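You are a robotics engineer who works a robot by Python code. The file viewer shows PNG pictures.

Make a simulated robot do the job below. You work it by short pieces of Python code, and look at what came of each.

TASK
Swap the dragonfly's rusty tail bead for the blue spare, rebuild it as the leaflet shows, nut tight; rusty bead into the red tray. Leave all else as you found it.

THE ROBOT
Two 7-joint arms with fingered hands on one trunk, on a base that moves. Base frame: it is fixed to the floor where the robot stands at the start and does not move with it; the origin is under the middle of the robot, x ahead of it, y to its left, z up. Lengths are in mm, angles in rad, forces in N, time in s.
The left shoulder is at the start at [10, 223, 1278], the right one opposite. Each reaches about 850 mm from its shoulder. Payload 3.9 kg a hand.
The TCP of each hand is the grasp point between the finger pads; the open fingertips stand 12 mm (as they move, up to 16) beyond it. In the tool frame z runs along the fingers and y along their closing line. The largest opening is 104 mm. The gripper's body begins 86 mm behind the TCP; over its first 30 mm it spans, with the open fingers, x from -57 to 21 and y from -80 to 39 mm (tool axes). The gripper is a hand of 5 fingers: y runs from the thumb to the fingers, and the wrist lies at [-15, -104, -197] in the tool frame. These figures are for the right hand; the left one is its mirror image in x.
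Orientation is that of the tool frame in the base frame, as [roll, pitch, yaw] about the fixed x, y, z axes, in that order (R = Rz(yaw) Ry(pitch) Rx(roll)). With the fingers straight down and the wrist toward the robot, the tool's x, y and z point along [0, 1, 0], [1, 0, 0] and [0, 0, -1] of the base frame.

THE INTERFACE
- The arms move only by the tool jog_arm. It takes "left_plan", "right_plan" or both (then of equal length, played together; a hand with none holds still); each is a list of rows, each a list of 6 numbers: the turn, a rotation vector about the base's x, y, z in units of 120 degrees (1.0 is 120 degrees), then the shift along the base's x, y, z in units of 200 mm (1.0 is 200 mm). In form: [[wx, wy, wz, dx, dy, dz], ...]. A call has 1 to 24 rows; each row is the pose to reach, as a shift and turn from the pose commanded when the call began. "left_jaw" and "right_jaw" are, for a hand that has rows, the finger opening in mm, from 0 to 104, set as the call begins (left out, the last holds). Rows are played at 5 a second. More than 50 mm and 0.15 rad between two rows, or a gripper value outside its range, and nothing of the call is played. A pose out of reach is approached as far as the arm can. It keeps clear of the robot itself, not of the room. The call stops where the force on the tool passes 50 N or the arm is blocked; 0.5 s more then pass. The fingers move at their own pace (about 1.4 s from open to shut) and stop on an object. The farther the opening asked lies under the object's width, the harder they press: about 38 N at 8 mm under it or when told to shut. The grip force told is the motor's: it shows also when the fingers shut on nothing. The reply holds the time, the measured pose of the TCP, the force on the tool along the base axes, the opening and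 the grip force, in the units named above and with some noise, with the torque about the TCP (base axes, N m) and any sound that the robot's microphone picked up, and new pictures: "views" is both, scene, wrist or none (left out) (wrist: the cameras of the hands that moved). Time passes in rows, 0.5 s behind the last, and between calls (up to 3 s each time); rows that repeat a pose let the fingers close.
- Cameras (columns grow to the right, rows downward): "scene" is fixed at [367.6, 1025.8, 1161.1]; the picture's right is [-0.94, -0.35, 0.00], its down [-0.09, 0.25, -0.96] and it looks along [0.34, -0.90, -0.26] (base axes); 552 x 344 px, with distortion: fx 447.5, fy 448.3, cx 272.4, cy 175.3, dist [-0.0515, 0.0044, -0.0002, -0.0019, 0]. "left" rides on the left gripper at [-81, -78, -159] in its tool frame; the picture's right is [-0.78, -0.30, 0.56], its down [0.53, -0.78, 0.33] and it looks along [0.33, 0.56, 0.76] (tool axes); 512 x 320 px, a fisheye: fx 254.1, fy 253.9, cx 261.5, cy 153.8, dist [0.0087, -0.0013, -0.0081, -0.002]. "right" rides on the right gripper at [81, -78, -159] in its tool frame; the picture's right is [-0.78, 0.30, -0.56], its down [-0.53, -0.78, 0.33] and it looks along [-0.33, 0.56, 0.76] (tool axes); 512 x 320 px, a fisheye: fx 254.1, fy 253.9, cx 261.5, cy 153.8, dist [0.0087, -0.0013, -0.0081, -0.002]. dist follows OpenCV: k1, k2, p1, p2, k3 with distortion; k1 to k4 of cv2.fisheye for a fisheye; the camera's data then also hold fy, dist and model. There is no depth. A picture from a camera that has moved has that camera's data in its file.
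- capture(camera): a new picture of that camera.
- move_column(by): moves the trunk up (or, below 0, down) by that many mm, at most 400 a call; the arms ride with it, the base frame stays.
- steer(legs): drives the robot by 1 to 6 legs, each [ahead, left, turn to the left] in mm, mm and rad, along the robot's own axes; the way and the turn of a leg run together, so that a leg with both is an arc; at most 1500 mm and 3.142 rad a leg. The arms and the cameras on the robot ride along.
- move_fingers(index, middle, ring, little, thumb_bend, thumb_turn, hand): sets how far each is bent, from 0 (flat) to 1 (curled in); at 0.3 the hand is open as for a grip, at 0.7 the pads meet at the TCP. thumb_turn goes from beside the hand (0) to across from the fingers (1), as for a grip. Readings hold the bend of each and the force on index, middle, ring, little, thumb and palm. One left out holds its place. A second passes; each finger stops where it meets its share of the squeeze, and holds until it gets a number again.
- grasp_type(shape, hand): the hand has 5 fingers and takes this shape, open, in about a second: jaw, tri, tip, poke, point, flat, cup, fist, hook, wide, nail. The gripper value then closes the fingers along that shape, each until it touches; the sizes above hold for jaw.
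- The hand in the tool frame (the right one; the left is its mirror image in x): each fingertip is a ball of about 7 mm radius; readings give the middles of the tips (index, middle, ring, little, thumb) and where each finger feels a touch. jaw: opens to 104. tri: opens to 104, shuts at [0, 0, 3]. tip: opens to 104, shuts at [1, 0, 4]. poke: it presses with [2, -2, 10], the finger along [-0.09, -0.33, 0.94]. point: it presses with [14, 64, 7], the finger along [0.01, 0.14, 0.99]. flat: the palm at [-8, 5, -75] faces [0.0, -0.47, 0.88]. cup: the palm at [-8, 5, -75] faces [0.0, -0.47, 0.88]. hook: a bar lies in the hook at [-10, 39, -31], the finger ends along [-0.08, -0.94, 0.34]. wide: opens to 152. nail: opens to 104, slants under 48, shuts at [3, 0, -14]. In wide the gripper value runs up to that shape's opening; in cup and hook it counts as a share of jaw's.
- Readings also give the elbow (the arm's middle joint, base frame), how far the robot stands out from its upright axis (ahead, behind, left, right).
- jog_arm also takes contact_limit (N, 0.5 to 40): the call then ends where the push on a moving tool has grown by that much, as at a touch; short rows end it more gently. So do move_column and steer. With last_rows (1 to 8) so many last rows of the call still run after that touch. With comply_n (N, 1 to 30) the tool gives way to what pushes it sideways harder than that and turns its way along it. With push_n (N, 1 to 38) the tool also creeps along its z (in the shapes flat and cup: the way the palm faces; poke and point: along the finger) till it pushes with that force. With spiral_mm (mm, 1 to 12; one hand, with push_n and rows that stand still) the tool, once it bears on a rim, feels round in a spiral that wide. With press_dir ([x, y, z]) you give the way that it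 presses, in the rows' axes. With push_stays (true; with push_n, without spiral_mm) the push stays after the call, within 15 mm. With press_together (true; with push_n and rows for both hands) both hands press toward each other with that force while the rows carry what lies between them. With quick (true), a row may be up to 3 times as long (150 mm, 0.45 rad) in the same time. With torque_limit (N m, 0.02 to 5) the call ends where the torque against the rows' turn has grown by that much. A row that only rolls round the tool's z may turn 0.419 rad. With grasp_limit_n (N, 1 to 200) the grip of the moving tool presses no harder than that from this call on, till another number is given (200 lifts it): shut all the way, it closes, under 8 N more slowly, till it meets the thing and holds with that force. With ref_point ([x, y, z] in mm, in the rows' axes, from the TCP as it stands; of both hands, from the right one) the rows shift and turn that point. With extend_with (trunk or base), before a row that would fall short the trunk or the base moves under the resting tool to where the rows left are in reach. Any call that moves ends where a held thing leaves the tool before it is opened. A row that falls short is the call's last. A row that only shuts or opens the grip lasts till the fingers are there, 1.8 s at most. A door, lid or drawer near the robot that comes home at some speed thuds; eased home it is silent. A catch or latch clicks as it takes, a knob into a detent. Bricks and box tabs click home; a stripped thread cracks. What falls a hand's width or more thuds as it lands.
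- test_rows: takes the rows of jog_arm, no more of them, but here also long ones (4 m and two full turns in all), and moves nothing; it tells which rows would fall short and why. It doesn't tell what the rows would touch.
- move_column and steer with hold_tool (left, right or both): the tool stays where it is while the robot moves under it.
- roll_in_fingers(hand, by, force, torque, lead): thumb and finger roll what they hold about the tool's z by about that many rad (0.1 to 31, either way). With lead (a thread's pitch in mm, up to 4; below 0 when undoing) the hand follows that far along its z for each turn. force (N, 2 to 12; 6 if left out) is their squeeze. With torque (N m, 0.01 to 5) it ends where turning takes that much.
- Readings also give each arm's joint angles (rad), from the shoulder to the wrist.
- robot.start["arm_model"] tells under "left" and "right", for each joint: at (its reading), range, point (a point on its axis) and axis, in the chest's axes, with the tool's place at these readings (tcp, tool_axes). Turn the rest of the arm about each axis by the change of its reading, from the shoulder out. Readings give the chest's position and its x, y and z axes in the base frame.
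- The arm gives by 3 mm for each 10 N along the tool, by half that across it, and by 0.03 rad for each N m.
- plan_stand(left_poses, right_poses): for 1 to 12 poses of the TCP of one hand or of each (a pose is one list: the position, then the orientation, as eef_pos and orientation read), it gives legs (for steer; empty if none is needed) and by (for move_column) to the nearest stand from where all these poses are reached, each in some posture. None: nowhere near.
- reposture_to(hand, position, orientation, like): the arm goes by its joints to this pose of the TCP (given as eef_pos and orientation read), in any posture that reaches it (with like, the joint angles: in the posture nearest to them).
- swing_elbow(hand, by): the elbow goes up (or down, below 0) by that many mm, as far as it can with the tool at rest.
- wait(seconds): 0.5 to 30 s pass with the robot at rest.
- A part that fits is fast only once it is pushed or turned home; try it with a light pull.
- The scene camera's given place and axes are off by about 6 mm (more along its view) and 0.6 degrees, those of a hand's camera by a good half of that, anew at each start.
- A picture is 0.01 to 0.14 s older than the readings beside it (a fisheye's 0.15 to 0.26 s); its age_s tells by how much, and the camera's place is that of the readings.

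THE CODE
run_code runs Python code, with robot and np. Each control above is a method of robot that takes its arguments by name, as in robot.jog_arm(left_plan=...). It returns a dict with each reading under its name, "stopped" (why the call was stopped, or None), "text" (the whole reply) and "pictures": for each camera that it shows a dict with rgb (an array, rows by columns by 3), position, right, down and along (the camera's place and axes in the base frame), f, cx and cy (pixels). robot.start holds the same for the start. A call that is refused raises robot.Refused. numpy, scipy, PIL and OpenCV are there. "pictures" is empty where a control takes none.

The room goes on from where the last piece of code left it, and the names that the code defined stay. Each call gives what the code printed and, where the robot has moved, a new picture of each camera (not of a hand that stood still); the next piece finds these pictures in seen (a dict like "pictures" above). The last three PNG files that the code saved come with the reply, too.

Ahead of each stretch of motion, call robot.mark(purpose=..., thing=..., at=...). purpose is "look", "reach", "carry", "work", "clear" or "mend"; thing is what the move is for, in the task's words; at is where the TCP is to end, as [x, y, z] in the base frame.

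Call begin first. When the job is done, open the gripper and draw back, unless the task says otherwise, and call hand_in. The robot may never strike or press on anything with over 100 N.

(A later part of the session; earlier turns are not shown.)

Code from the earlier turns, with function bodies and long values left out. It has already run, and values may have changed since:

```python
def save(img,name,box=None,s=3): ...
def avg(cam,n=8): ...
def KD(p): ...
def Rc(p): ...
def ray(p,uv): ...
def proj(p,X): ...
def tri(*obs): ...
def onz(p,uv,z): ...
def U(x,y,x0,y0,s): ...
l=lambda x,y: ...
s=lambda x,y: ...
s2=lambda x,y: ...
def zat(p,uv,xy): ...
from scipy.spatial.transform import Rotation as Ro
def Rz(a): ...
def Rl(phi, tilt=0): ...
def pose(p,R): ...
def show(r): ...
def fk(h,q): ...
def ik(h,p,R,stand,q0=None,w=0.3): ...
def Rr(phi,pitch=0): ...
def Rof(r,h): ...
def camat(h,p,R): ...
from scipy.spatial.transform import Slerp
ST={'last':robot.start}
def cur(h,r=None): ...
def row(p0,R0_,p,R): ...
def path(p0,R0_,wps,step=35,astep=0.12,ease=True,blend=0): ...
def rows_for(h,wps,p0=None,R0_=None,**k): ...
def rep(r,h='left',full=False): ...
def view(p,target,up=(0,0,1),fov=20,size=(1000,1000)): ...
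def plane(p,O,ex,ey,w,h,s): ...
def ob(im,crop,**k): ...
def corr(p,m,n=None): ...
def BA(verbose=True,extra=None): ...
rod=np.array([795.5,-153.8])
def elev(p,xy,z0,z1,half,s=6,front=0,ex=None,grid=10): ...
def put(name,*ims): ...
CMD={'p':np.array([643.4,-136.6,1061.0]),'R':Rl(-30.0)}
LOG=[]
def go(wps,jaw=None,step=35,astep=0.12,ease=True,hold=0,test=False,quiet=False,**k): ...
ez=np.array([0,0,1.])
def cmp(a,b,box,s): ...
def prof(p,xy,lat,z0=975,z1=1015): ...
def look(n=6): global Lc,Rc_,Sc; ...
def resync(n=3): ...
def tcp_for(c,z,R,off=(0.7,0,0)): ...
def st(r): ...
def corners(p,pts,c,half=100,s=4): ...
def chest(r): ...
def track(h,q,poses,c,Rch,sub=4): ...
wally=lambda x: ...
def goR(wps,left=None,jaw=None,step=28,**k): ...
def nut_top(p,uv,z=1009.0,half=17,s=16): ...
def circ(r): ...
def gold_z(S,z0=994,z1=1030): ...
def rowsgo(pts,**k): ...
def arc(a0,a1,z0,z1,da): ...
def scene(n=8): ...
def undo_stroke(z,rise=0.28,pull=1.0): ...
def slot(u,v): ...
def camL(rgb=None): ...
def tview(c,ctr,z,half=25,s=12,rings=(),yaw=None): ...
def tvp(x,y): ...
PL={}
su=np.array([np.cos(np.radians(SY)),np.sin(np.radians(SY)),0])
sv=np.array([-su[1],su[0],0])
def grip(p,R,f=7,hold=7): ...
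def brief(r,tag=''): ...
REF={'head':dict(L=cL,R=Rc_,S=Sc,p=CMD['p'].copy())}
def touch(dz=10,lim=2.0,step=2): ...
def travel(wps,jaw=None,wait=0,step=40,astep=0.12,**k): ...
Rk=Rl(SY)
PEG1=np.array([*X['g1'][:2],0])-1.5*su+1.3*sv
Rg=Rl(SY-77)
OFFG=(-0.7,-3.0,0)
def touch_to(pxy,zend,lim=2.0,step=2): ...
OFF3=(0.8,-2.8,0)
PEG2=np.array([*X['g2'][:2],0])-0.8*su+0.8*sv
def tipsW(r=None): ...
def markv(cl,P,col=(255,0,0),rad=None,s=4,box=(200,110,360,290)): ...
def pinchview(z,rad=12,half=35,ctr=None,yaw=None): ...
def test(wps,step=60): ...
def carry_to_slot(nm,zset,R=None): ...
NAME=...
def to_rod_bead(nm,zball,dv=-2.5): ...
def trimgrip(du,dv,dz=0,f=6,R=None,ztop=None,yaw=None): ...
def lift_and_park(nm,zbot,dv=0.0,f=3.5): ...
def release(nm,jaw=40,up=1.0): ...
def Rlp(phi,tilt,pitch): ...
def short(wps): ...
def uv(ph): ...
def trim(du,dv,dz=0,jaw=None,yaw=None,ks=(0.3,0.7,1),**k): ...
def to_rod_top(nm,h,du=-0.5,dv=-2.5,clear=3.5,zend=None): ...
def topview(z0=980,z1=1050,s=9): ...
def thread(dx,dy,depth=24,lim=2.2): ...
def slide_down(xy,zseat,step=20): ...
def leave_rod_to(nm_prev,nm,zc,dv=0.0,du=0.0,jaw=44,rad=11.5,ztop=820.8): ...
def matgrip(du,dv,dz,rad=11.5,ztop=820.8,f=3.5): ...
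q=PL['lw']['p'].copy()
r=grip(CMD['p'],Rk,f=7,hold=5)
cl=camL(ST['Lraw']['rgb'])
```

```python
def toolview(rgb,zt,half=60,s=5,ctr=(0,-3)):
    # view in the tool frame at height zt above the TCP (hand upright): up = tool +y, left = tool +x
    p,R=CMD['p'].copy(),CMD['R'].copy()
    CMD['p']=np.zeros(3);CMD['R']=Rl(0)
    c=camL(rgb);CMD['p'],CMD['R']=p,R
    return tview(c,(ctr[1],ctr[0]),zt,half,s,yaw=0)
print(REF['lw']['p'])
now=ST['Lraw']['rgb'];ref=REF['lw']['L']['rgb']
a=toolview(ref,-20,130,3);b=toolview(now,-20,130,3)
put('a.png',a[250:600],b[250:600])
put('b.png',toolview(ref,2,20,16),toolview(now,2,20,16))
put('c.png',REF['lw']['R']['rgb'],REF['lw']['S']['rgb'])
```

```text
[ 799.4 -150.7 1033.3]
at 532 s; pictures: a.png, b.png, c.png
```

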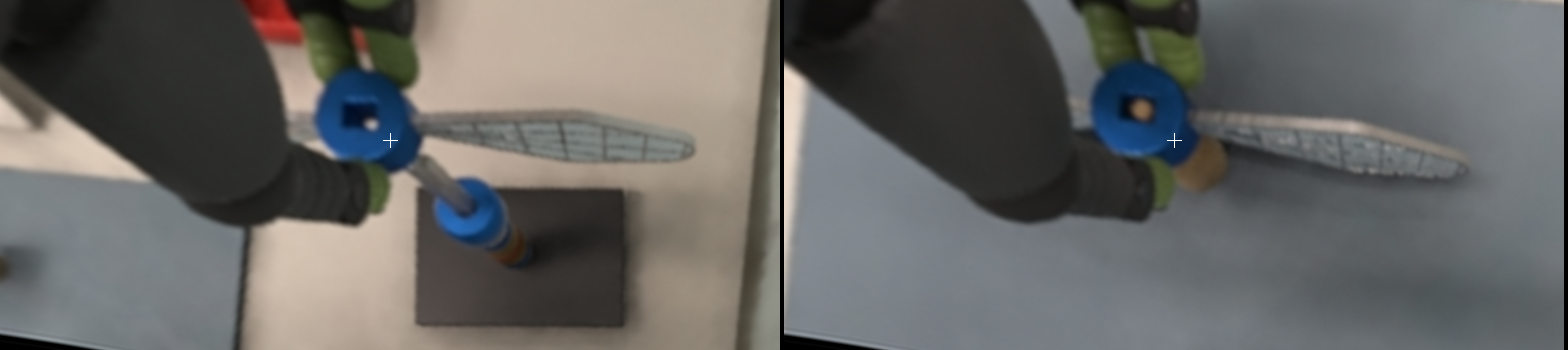

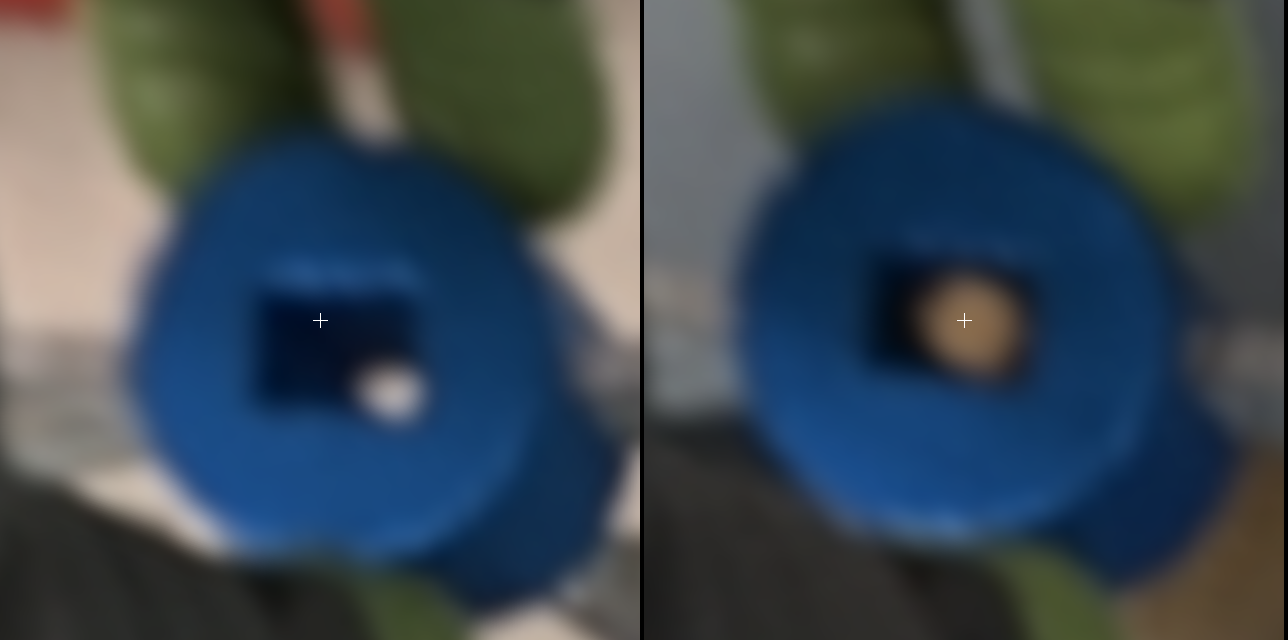

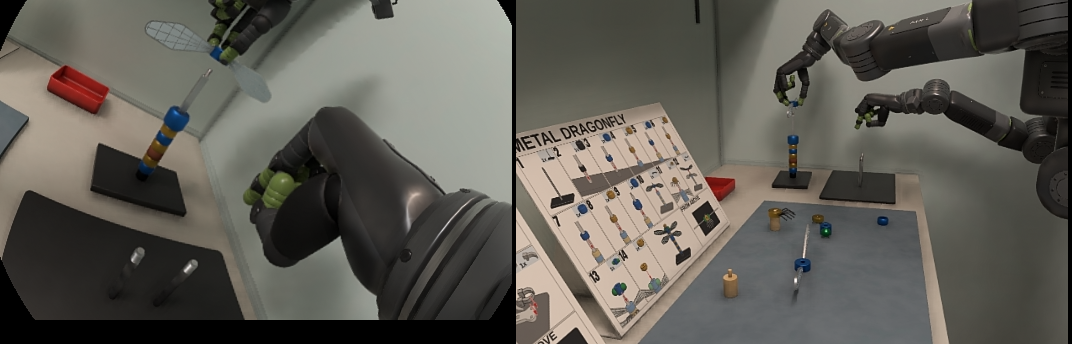

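```python
NAME.update(lw='lower wings',uw='upper wings',legs='legs',head='head',nut='nut')
Rw=Rl(17.5);offw=np.array([0.6,-2.9,0]);p0=CMD['p'].copy()
tg=tcp_for((795.3,-152.5),1026,Rw,offw)
robot.mark(purpose='carry',thing='lower wings',at=[float(tg[0]),float(tg[1]),949.5])
r=travel([(p0+[0,0,22],Rk,11),(p0+[3,-35,75],Rk,36),(np.array([715,20,1020.]),Rw,46),(tg-55*su+25*sv+[0,0,9],Rw,44),(tg-28*su+[0,0,8],Rw,26),(tg-4*su+[0,0,5],Rw,13),(tg,Rw,5)]);st(r)
look(6)
def keyview(z0=980,z1=1050,s=9,zt=2):
    put('a.png',toolview(ST['Lraw']['rgb'],zt,20,12),elev(Rc_,rod,z0,z1,25,s),elev(Sc,rod,z0,z1,30,s))
keyview()
put('b.png',elev(Rc_,rod,960,1060,130,4),elev(Sc,rod,960,1060,50,4))
put('c.png',elev(REF['lw']['R'],rod,967,1067,130,4),elev(REF['lw']['S'],rod,967,1067,50,4))
```

```text
go t 537.6  cmd [ 798.2 -152.2 1026. ] err [-1.1 -0.3 -1.4] [-3. -3.  2.] F [-0.4, -0.3, -0.1] gap 20.0 ff [4.4, 1.8, 0.0, 0.0, 5.0]
    elbow [530.1, 82.1, 1164.1] [1.351, 0.066, -0.911, 0.757, 0.295, -1.632, 1.265]
   M [-0.04, 0.0, 0.01] tips [[-8.7, 13.8, 4.1], [7.5, 15.1, 3.2], [-0.4, -22.9, 3.1]] touch [[-6.5, 7.9, 4.3], [6.0, 10.4, 3.8], None, None, [1.0, -17.1, 4.0]]
at 538 s; pictures: scene, left, a.png, b.png, c.png
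```

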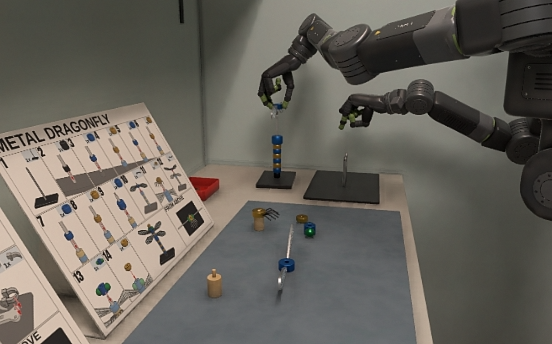

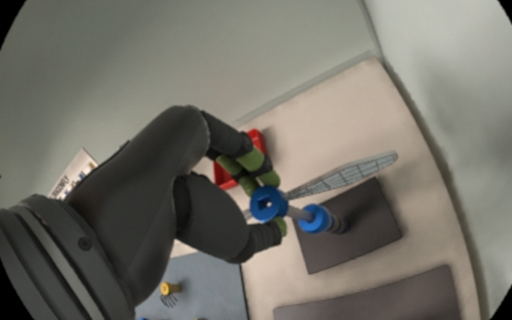

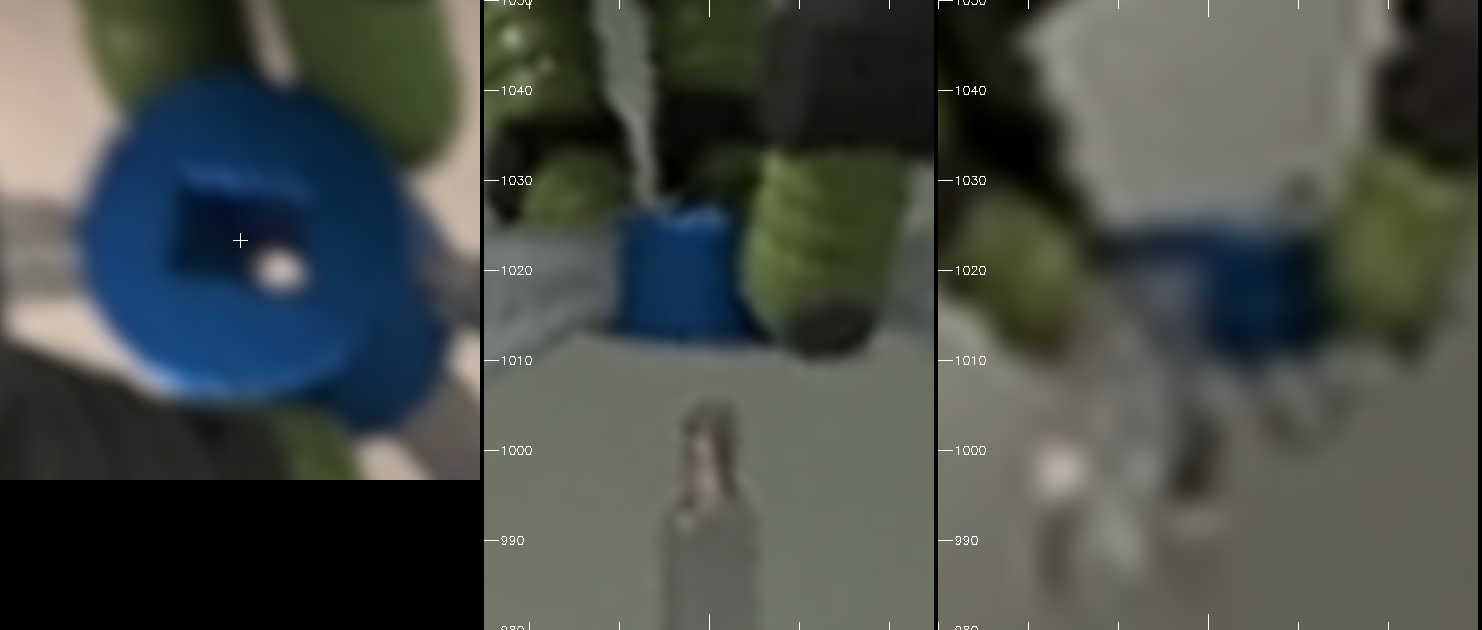

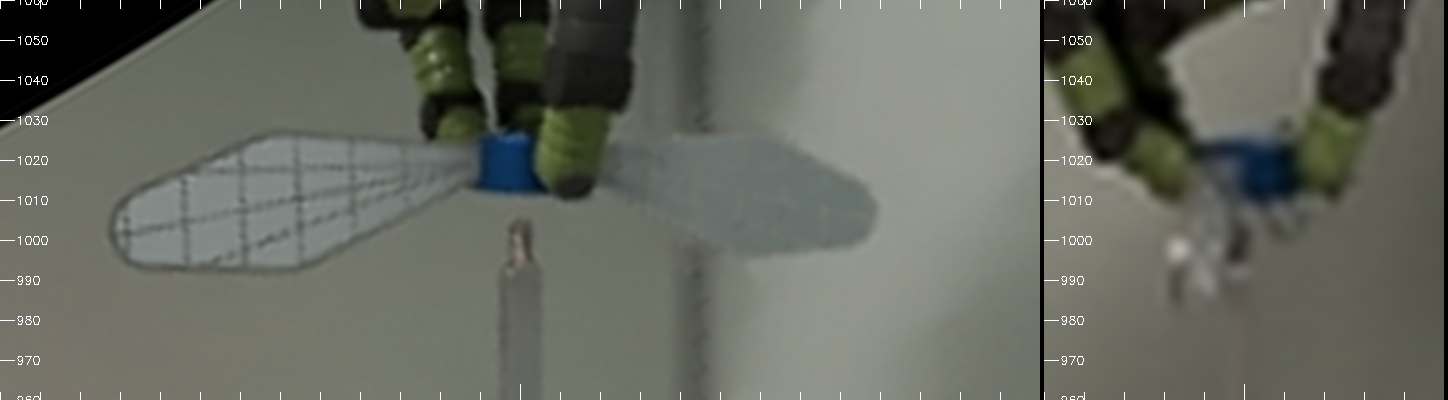

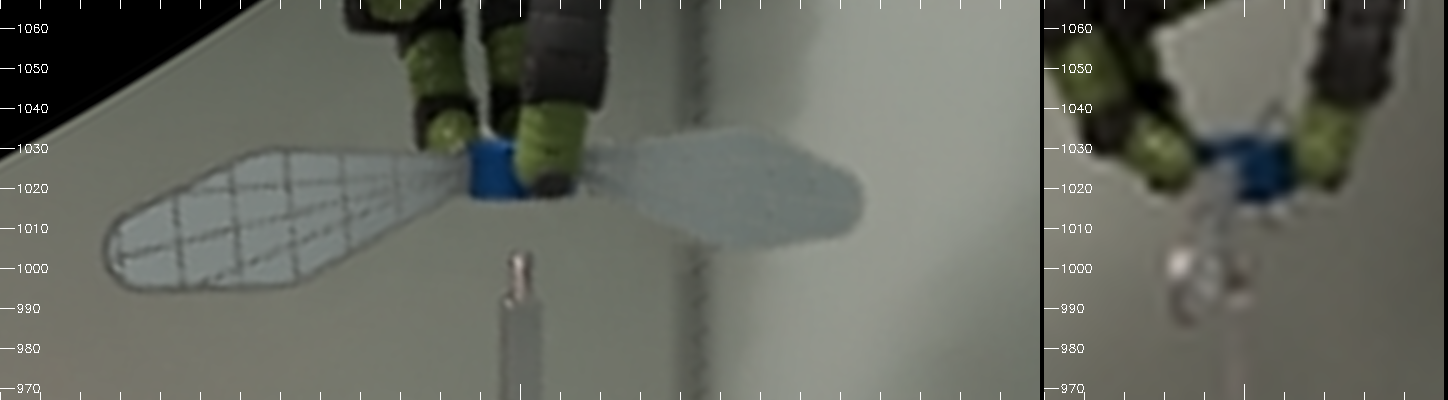

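```python
cl=camL(ST['Lraw']['rgb']);hub=CMD['p']+Rw@np.array([0.1,-2.5,0])
print(hub)
zz=ST['last']['left_eef_pos'][2]-CMD['p'][2]
put('a.png',tview(cl,hub,937-zz,25,10,rings=(5.7,15.4)),tview(cl,hub,985-zz,25,10,rings=(5.2,)),tview(cl,hub,813-zz,90,3))
```

```text
[ 795.8 -152.9 1026. ]
at 538 s; pictures: a.png
```

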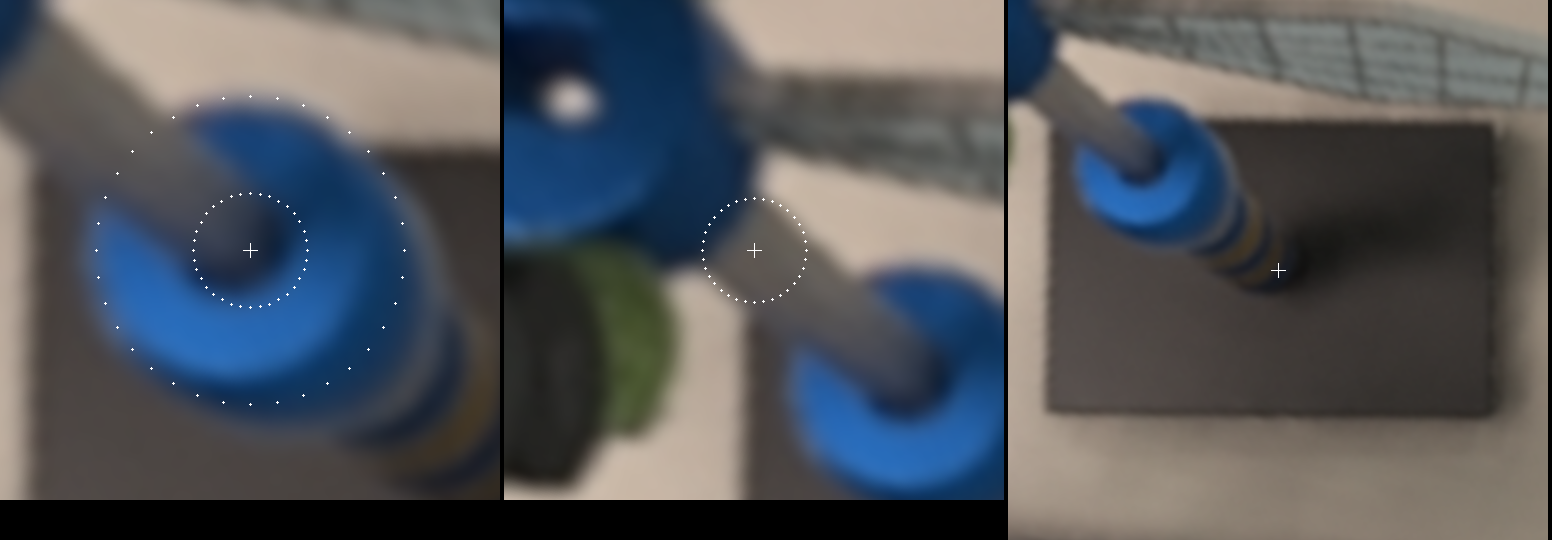

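```python
def threadk(du,dv,gap,depth,lim=2.2,R=None):
    p0=CMD['p'].copy();R0=CMD['R'].copy();R=R0 if R is None else R;pg=p0+du*su+dv*sv
    sl=Slerp([0,1],Ro.from_matrix([R0,R]))
    pts=[(p0+0.5*(pg-p0)-0.2*gap*ez,sl(0.5).as_matrix()),(pg-0.55*gap*ez,R)]+[(pg-z*ez,R) for z in np.arange(0.55*gap+1.8,depth+0.1,2.3)]
    r=rowsgo(pts,contact_limit=lim)
    if r['stopped']:
        e=LOG[-2][2];CMD['p']=np.array([pg[0],pg[1],r['left_eef_pos'][2]-e[2]]);CMD['R']=R
    brief(r,'thread');st(r);look(6);keyview(960,1030);return r
r=threadk(1.2,0.6,6,28)
```

```text
thread t 540.4  cmd [ 799.3 -151.3 1000.2] err [-1.5 -0.7 -1.6] [-4. -4.  2.] F [0.4, -0.5, -0.6] gap 18.0 ff [4.8, 2.7, 0.1, 0.0, 6.4]
   M [-0.01, -0.01, 0.02] tips [[-8.7, 13.8, 4.1], [8.4, 14.9, 4.0], [-0.7, -21.7, 3.4]] touch [[-8.2, 9.2, 3.6], [5.8, 10.4, 3.5], None, None, [0.9, -15.8, 3.3]]
at 540 s; pictures: scene, left, a.png
```

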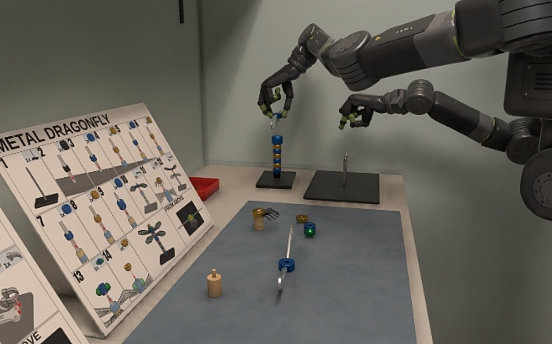

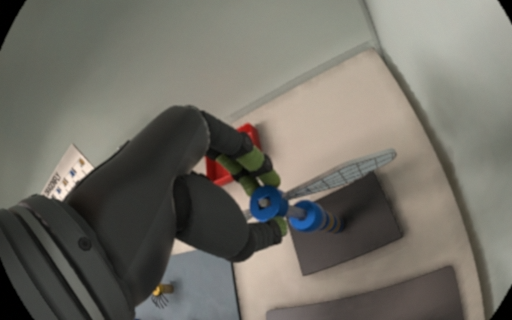

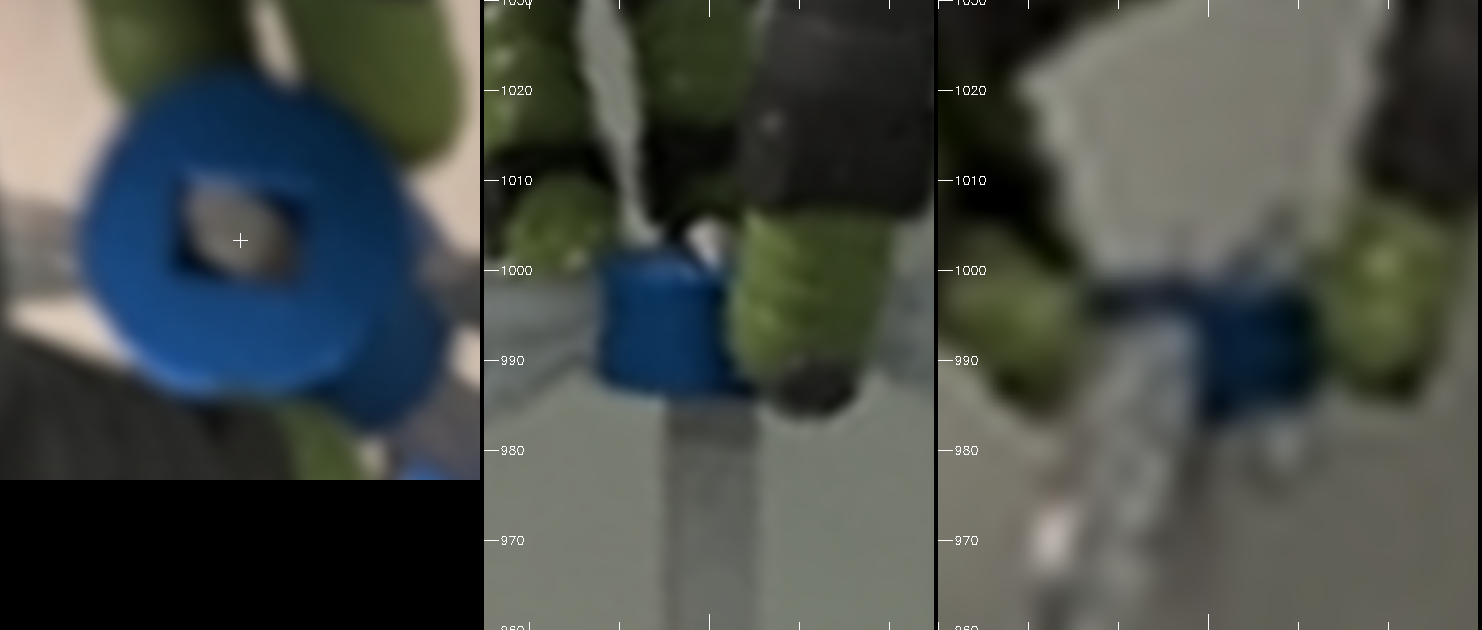

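```python
def seatk(zseat,lim=2.5,dxy=(0,0)):
    p0=CMD['p'].copy();R=CMD['R'].copy()
    zs=list(np.arange(p0[2]-3,zseat+6,-4.8))+list(np.arange(zseat+3.5,zseat-4,-1.8))
    pts=[(np.array([p0[0]+dxy[0]*min(1,(i+1)/6),p0[1]+dxy[1]*min(1,(i+1)/6),z]),R) for i,z in enumerate(zs)]
    r=rowsgo(pts,contact_limit=lim)
    if r['stopped']:
        e=LOG[-2][2];CMD['p']=np.array([p0[0]+dxy[0],p0[1]+dxy[1],r['left_eef_pos'][2]-e[2]]);CMD['R']=R
    brief(r,'seat');st(r);look(6)
    put('a.png',elev(Rc_,rod,zseat-60,zseat+50,110,4),elev(Sc,rod,zseat-60,zseat+50,50,4));return r
r=seatk(949.7)
```

```text
seat t 543.8 stopped in row 14 (left hand): the force on the tool changed by as much as was asked; the commanded pose now lies on the row's line, as far along as the tool got cmd [ 799.3 -151.3  950.9] err [0. 0. 0.] [0. 0. 0.] F [0.2, 0.4, -0.1] gap 17.9 ff [5.1, 2.7, 0.1, 0.0, 6.4]
   M [0.03, -0.04, -0.02] tips [[-8.9, 12.1, 4.8], [8.4, 14.9, 4.0], [-0.7, -21.7, 3.4]] touch [[-8.2, 8.9, 4.1], [6.0, 9.3, 3.9], None, None, [0.0, -16.3, 2.3]]
at 544 s; pictures: scene, left, a.png
```

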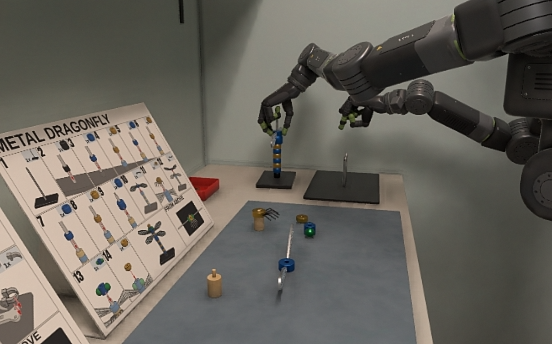

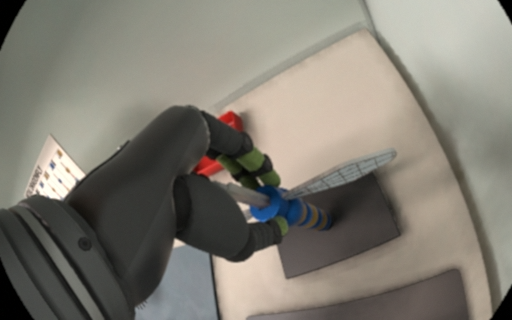

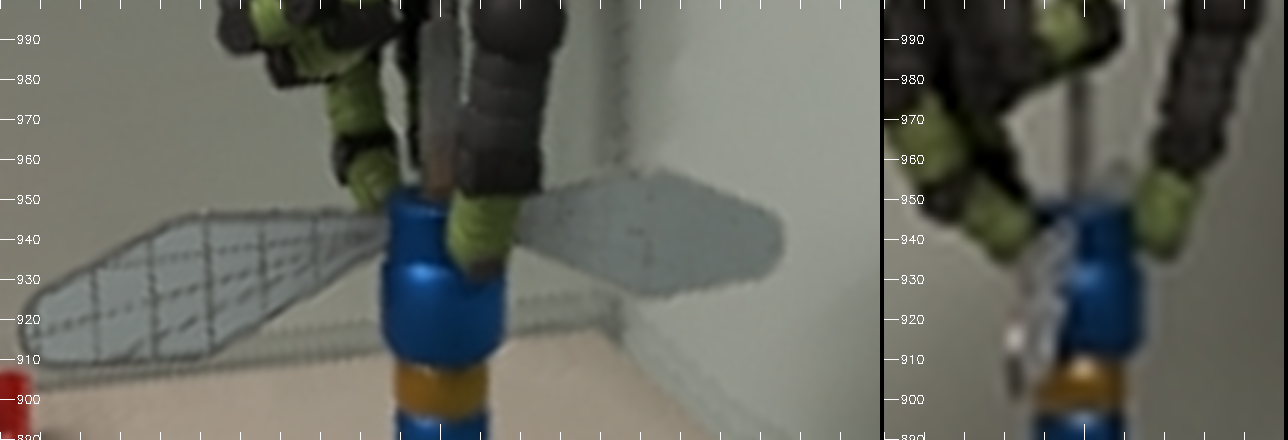

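```python
def leave_key_to(prev,nm,R,hover=25,jaw=41,zclear=1024):
    p0=CMD['p'].copy();R0=CMD['R'].copy()
    top=p0.copy();top[2]=max(zclear,p0[2]+20)
    robot.mark(purpose='clear',thing=NAME[prev],at=[float(x) for x in top])
    r=rowsgo([(p0,R0)],left_jaw=jaw);brief(r,'open')
    q=PL[nm]['p'].copy();robot.mark(purpose='reach',thing=NAME[nm],at=[float(x) for x in q])
    d=q-top;d[2]=0;d/=np.linalg.norm(d)
    r=travel([(top,R0,22),(top+35*d+[0,0,3],R0,32),(q-25*d+[0,0,hover+55],R,46),(q+[0,0,hover+15],R,30),(q+[0,0,hover],R,14)],astep=0.135)
    look(6);return r
r=leave_key_to('lw','legs',Rg,hover=22)
cl=camL(ST['Lraw']['rgb']);cg=PL['legs']['p']+Rg@np.array(OFFG)
put('a.png',tview(cl,cg,849.2,60,6,rings=(13.5,)),elev(Rc_,rod,880,1020,110,3))
put('b.png',toolview(REF['legs']['L']['rgb'],0,60,6))
print(REF['legs']['p'])
```

```text
open t 545.5  cmd [ 799.3 -151.3  950.9] err [-0.7  0.2 -3.6] [-5. -2.  2.] F [0.5, -0.4, 0.5] gap 41.0 ff [0.0, 0.0, 0.0, 0.0, 0.0]
go t 550.4  cmd [699.5 218.6 871.8] err [-0.9 -0.8 -0.2] [-9.  4.  2.] F [0.4, 0.8, 0.3] gap 41.0 ff [0.1, 0.0, 0.0, 0.0, 0.0]
    elbow [436.9, 496.8, 1161.1] [0.276, 1.377, -0.586, 1.669, 1.705, -0.696, -0.578]
[ 796.4 -153.7 1033.4]
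at 550 s; pictures: scene, left, a.png, b.png
```

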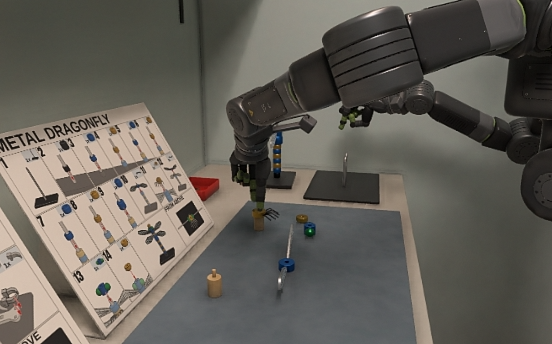

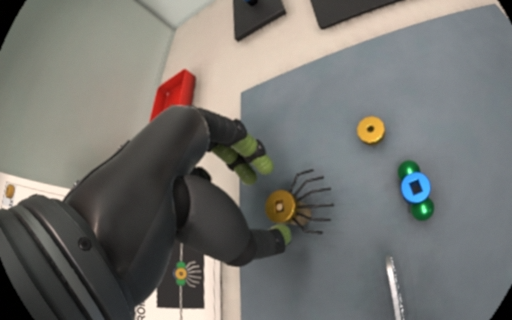

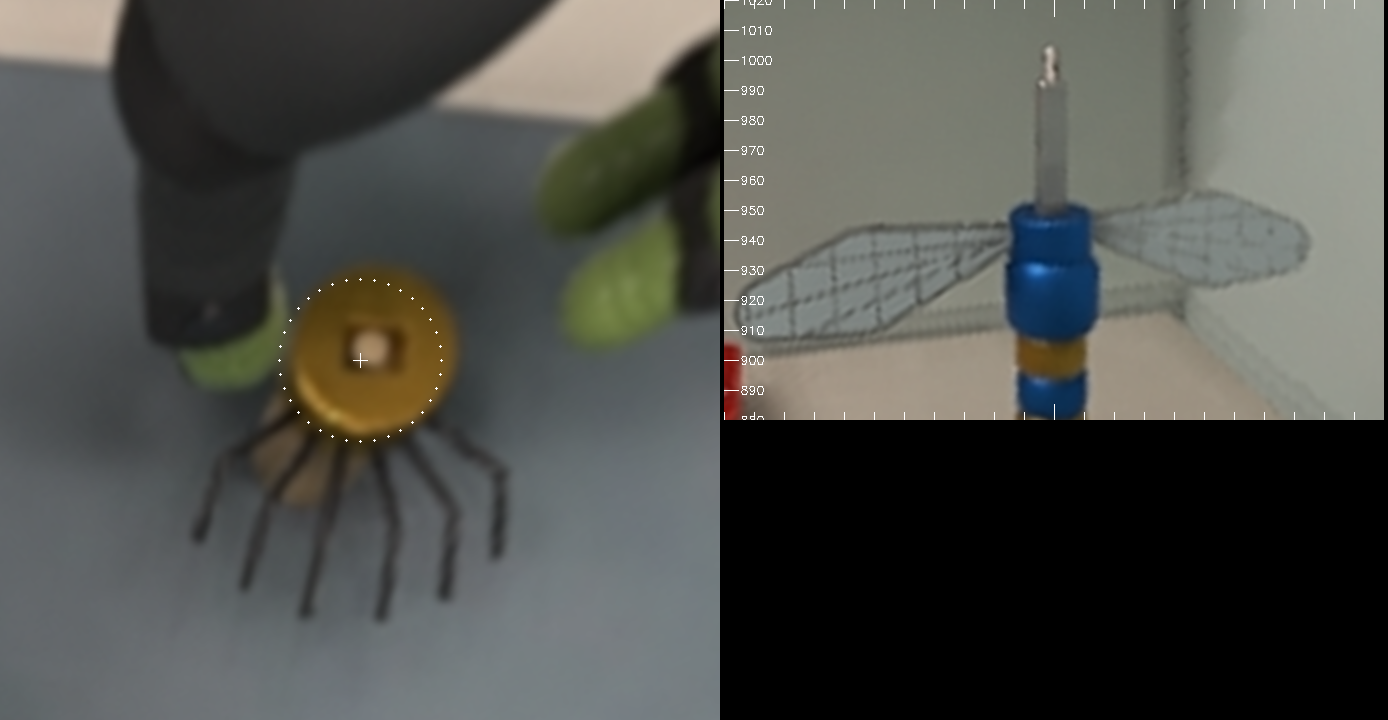

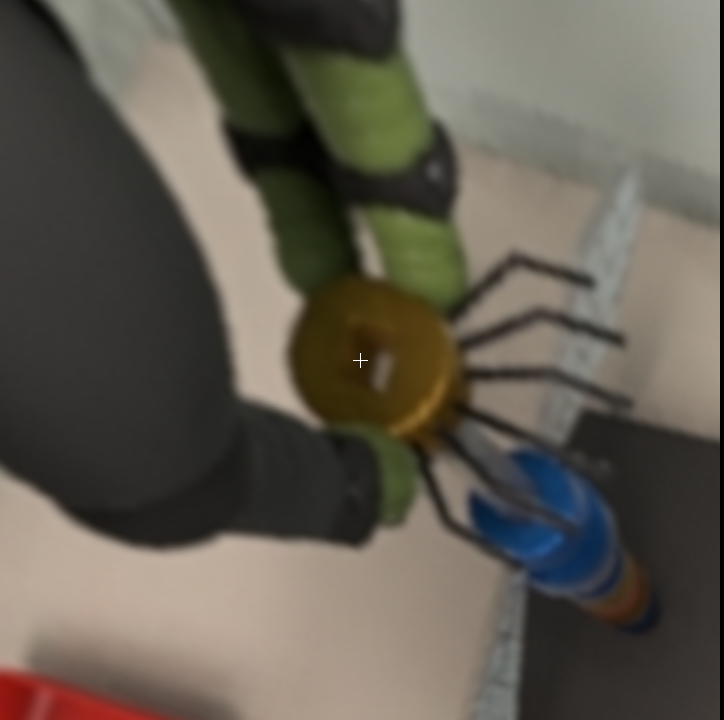

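```python
q=PL['legs']['p']+1.5*su-2.3*sv
r=travel([(q+[0,0,9],Rg,7),(q+[0,0,0.0],Rg,4)]);st(r)
look(6)
put('a.png',toolview(ST['Lraw']['rgb'],0,50,7,ctr=(-0.7,-3)),toolview(REF['legs']['L']['rgb'],0,50,7,ctr=(-0.7,-3)))
put('b.png',elev(Sc,PEG1[:2],800,880,45,7))
```

```text
go t 551.9  cmd [701.5 216.7 849.8] err [-1.5 -2.3 -1.4] [-10.   6.   2.] F [0.6, -0.8, 0.0] gap 41.0 ff [0.0, 0.0, 0.0, 0.0, 0.1]
    elbow [439.5, 489.7, 1146.6] [0.298, 1.33, -0.642, 1.618, 1.695, -0.67, -0.611]
   M [-0.05, 0.04, 0.02] tips [[-8.8, 26.8, 4.5], [9.2, 27.9, 4.3], [-0.6, -29.2, 3.2]] touch None
at 552 s; pictures: scene, left, a.png, b.png
```

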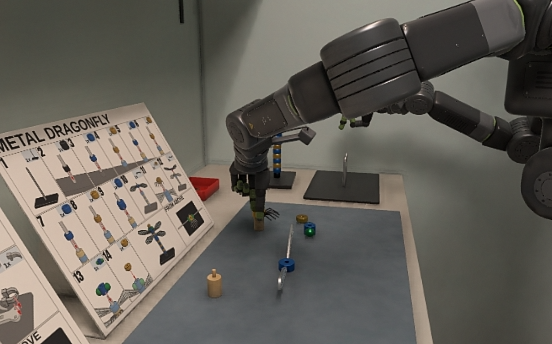

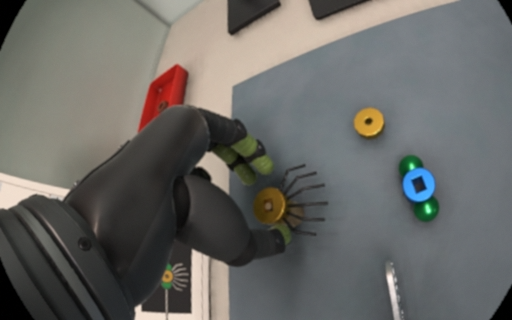

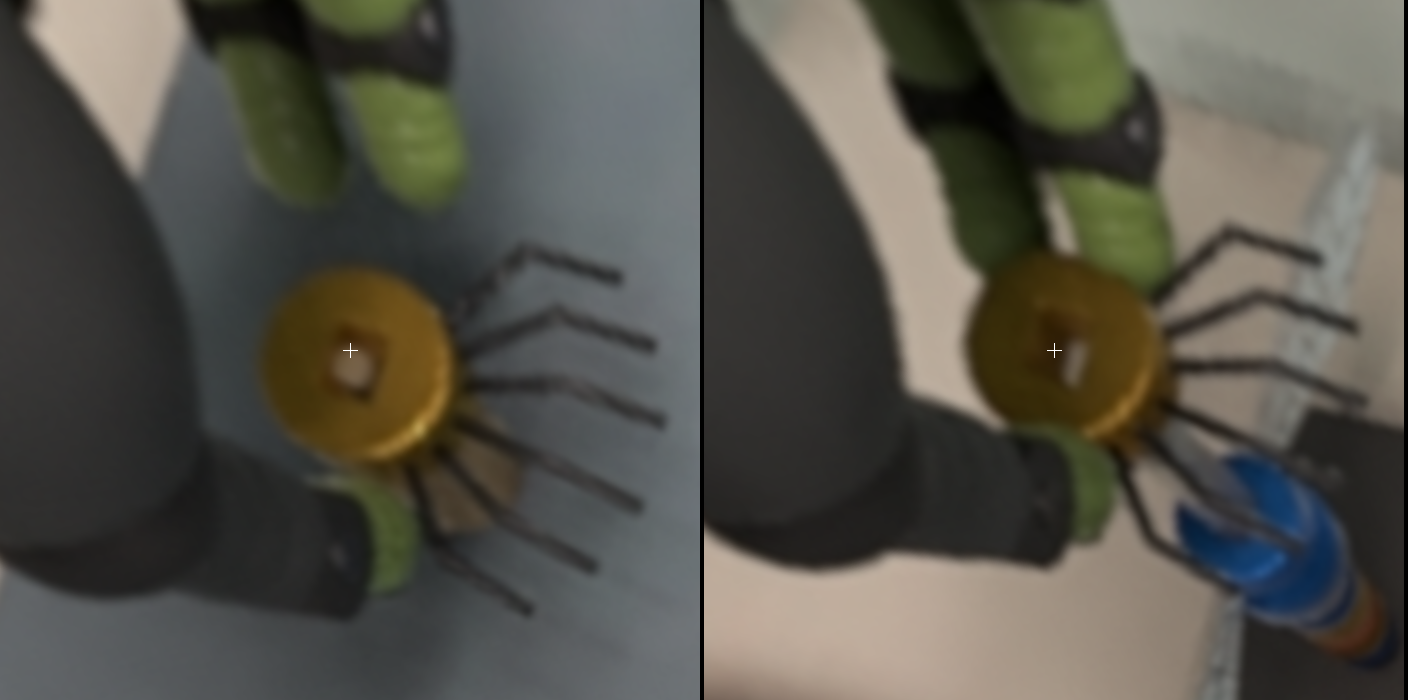

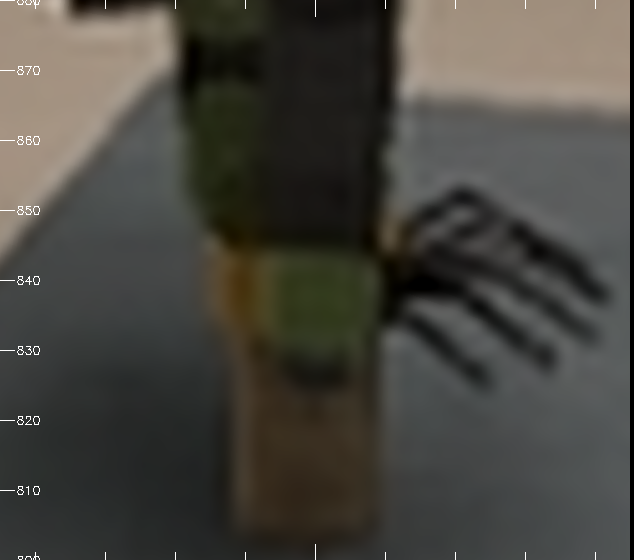

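```python
pg=CMD['p']+Rg@np.array([0,-1.3,0])
r=rowsgo([(CMD['p']*0.5+pg*0.5,Rg)]+[(pg,Rg)]*4,left_jaw=0,grasp_limit_n=7);brief(r,'grip');st(r);print(circ(r))
look(6)
put('a.png',toolview(ST['Lraw']['rgb'],0,50,7,ctr=(-0.7,-3)),toolview(REF['legs']['L']['rgb'],0,50,7,ctr=(-0.7,-3)))
```

```text
grip t 554.5  cmd [700.9 217.9 849.8] err [-1.7 -1.8 -1.8] [-10.   6.   2.] F [0.0, 1.0, -0.8] gap 18.6 ff [3.4, 3.4, 0.1, 0.1, 5.7]
   M [-0.04, 0.01, -0.01] tips [[-8.9, 12.3, 3.2], [8.3, 12.2, 4.0], [0.2, -22.9, 3.5]] touch [[-7.6, 9.1, 4.7], [5.8, 6.5, 3.6], None, None, [1.1, -17.0, 2.8]]
(array([-0.4, -4.3]), np.float64(18.63171302700031), array([117.2,  62.2, -88.2]))
at 554 s; pictures: scene, left, a.png
```

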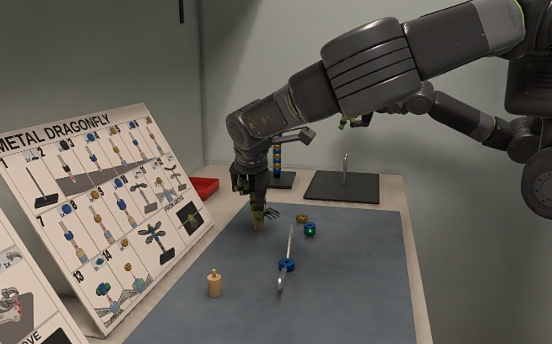

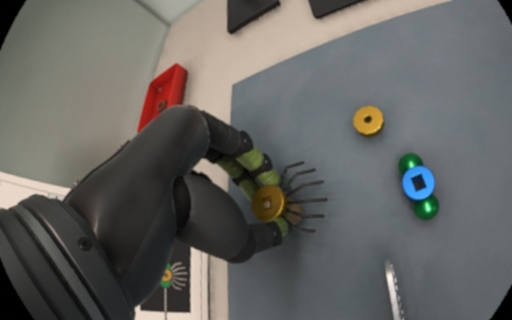

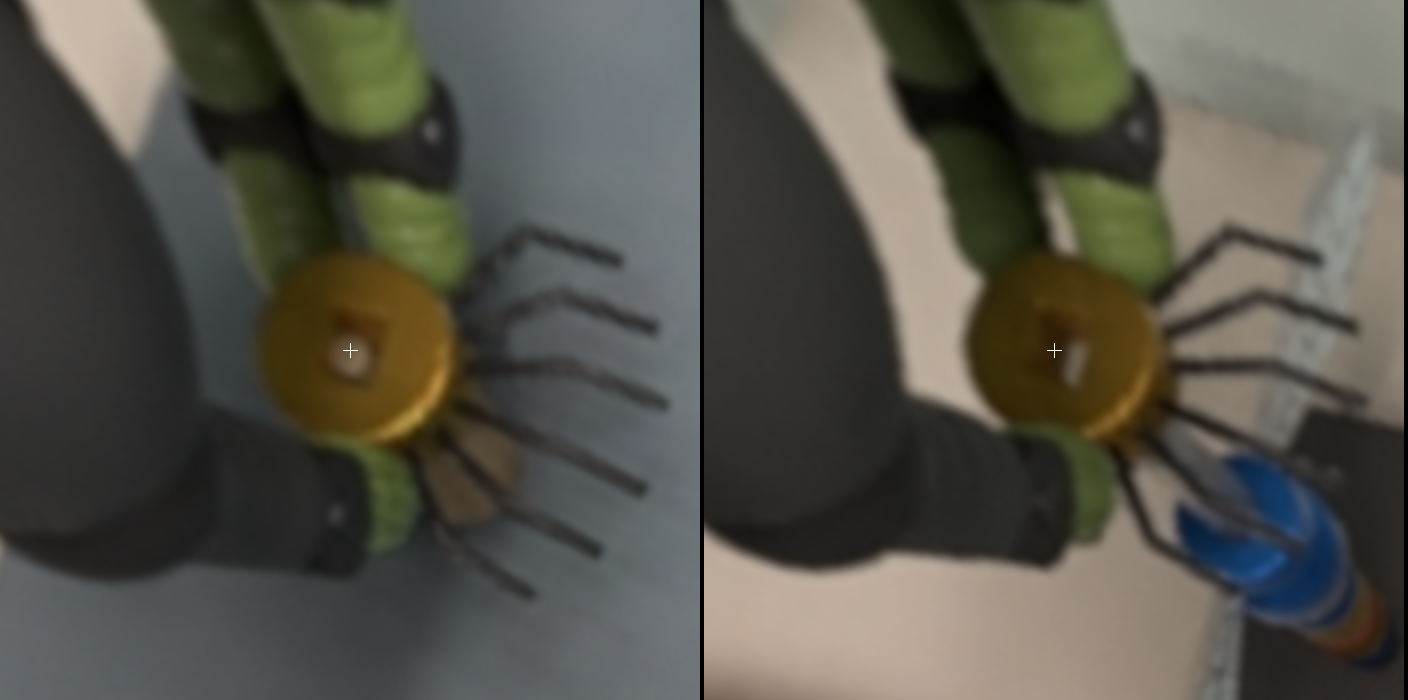

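```python
Rg2=Rl(-62.8);p0=CMD['p'].copy()
tg=np.array([796.6,-153.6,1025.5])
robot.mark(purpose='carry',thing='legs',at=[float(tg[0]),float(tg[1]),963.4])
r=travel([(p0+[0,0,22],Rg,11),(p0+[8,-35,80],Rg,36),(tg+85*sv-15*su+[0,0,9],Rg2,46),(tg+30*sv+[0,0,8],Rg2,28),(tg+5*sv+[0,0,5],Rg2,13),(tg,Rg2,5)]);st(r)
look(6);keyview(zt=0)
put('b.png',toolview(REF['legs']['L']['rgb'],0,20,12),elev(REF['legs']['R'],rod,980,1050,25,9),elev(REF['legs']['S'],rod,980,1050,30,9))
def leftrod(off,ztop,rad):
    cl=camL(ST['Lraw']['rgb']);hub=CMD['p']+CMD['R']@np.array(off,float);zz=ST['last']['left_eef_pos'][2]-CMD['p'][2]
    put('c.png',tview(cl,hub,ztop-zz,25,10,rings=(rad,)),tview(cl,hub,813-zz,90,3))
leftrod((-1.2,-3,0),951.2,13.5)
```

```text
go t 558.8  cmd [ 796.6 -153.6 1025.5] err [-1.1 -0.7 -1.9] [-6.  0. -3.] F [-0.7, -0.4, 0.3] gap 17.3 ff [4.1, 3.8, 0.0, 0.0, 6.8]
    elbow [556.5, 162.7, 1153.7] [1.292, 0.321, -0.826, 0.867, 1.068, -1.21, -0.234]
   M [0.03, 0.01, -0.01] tips [[-8.9, 12.3, 3.2], [8.3, 12.2, 4.0], [0.2, -22.9, 3.5]] touch [[-6.5, 9.0, 3.3], [5.9, 7.1, 3.6], None, None, [-0.4, -16.9, 2.6]]
at 559 s; pictures: scene, left, a.png, b.png, c.png
```

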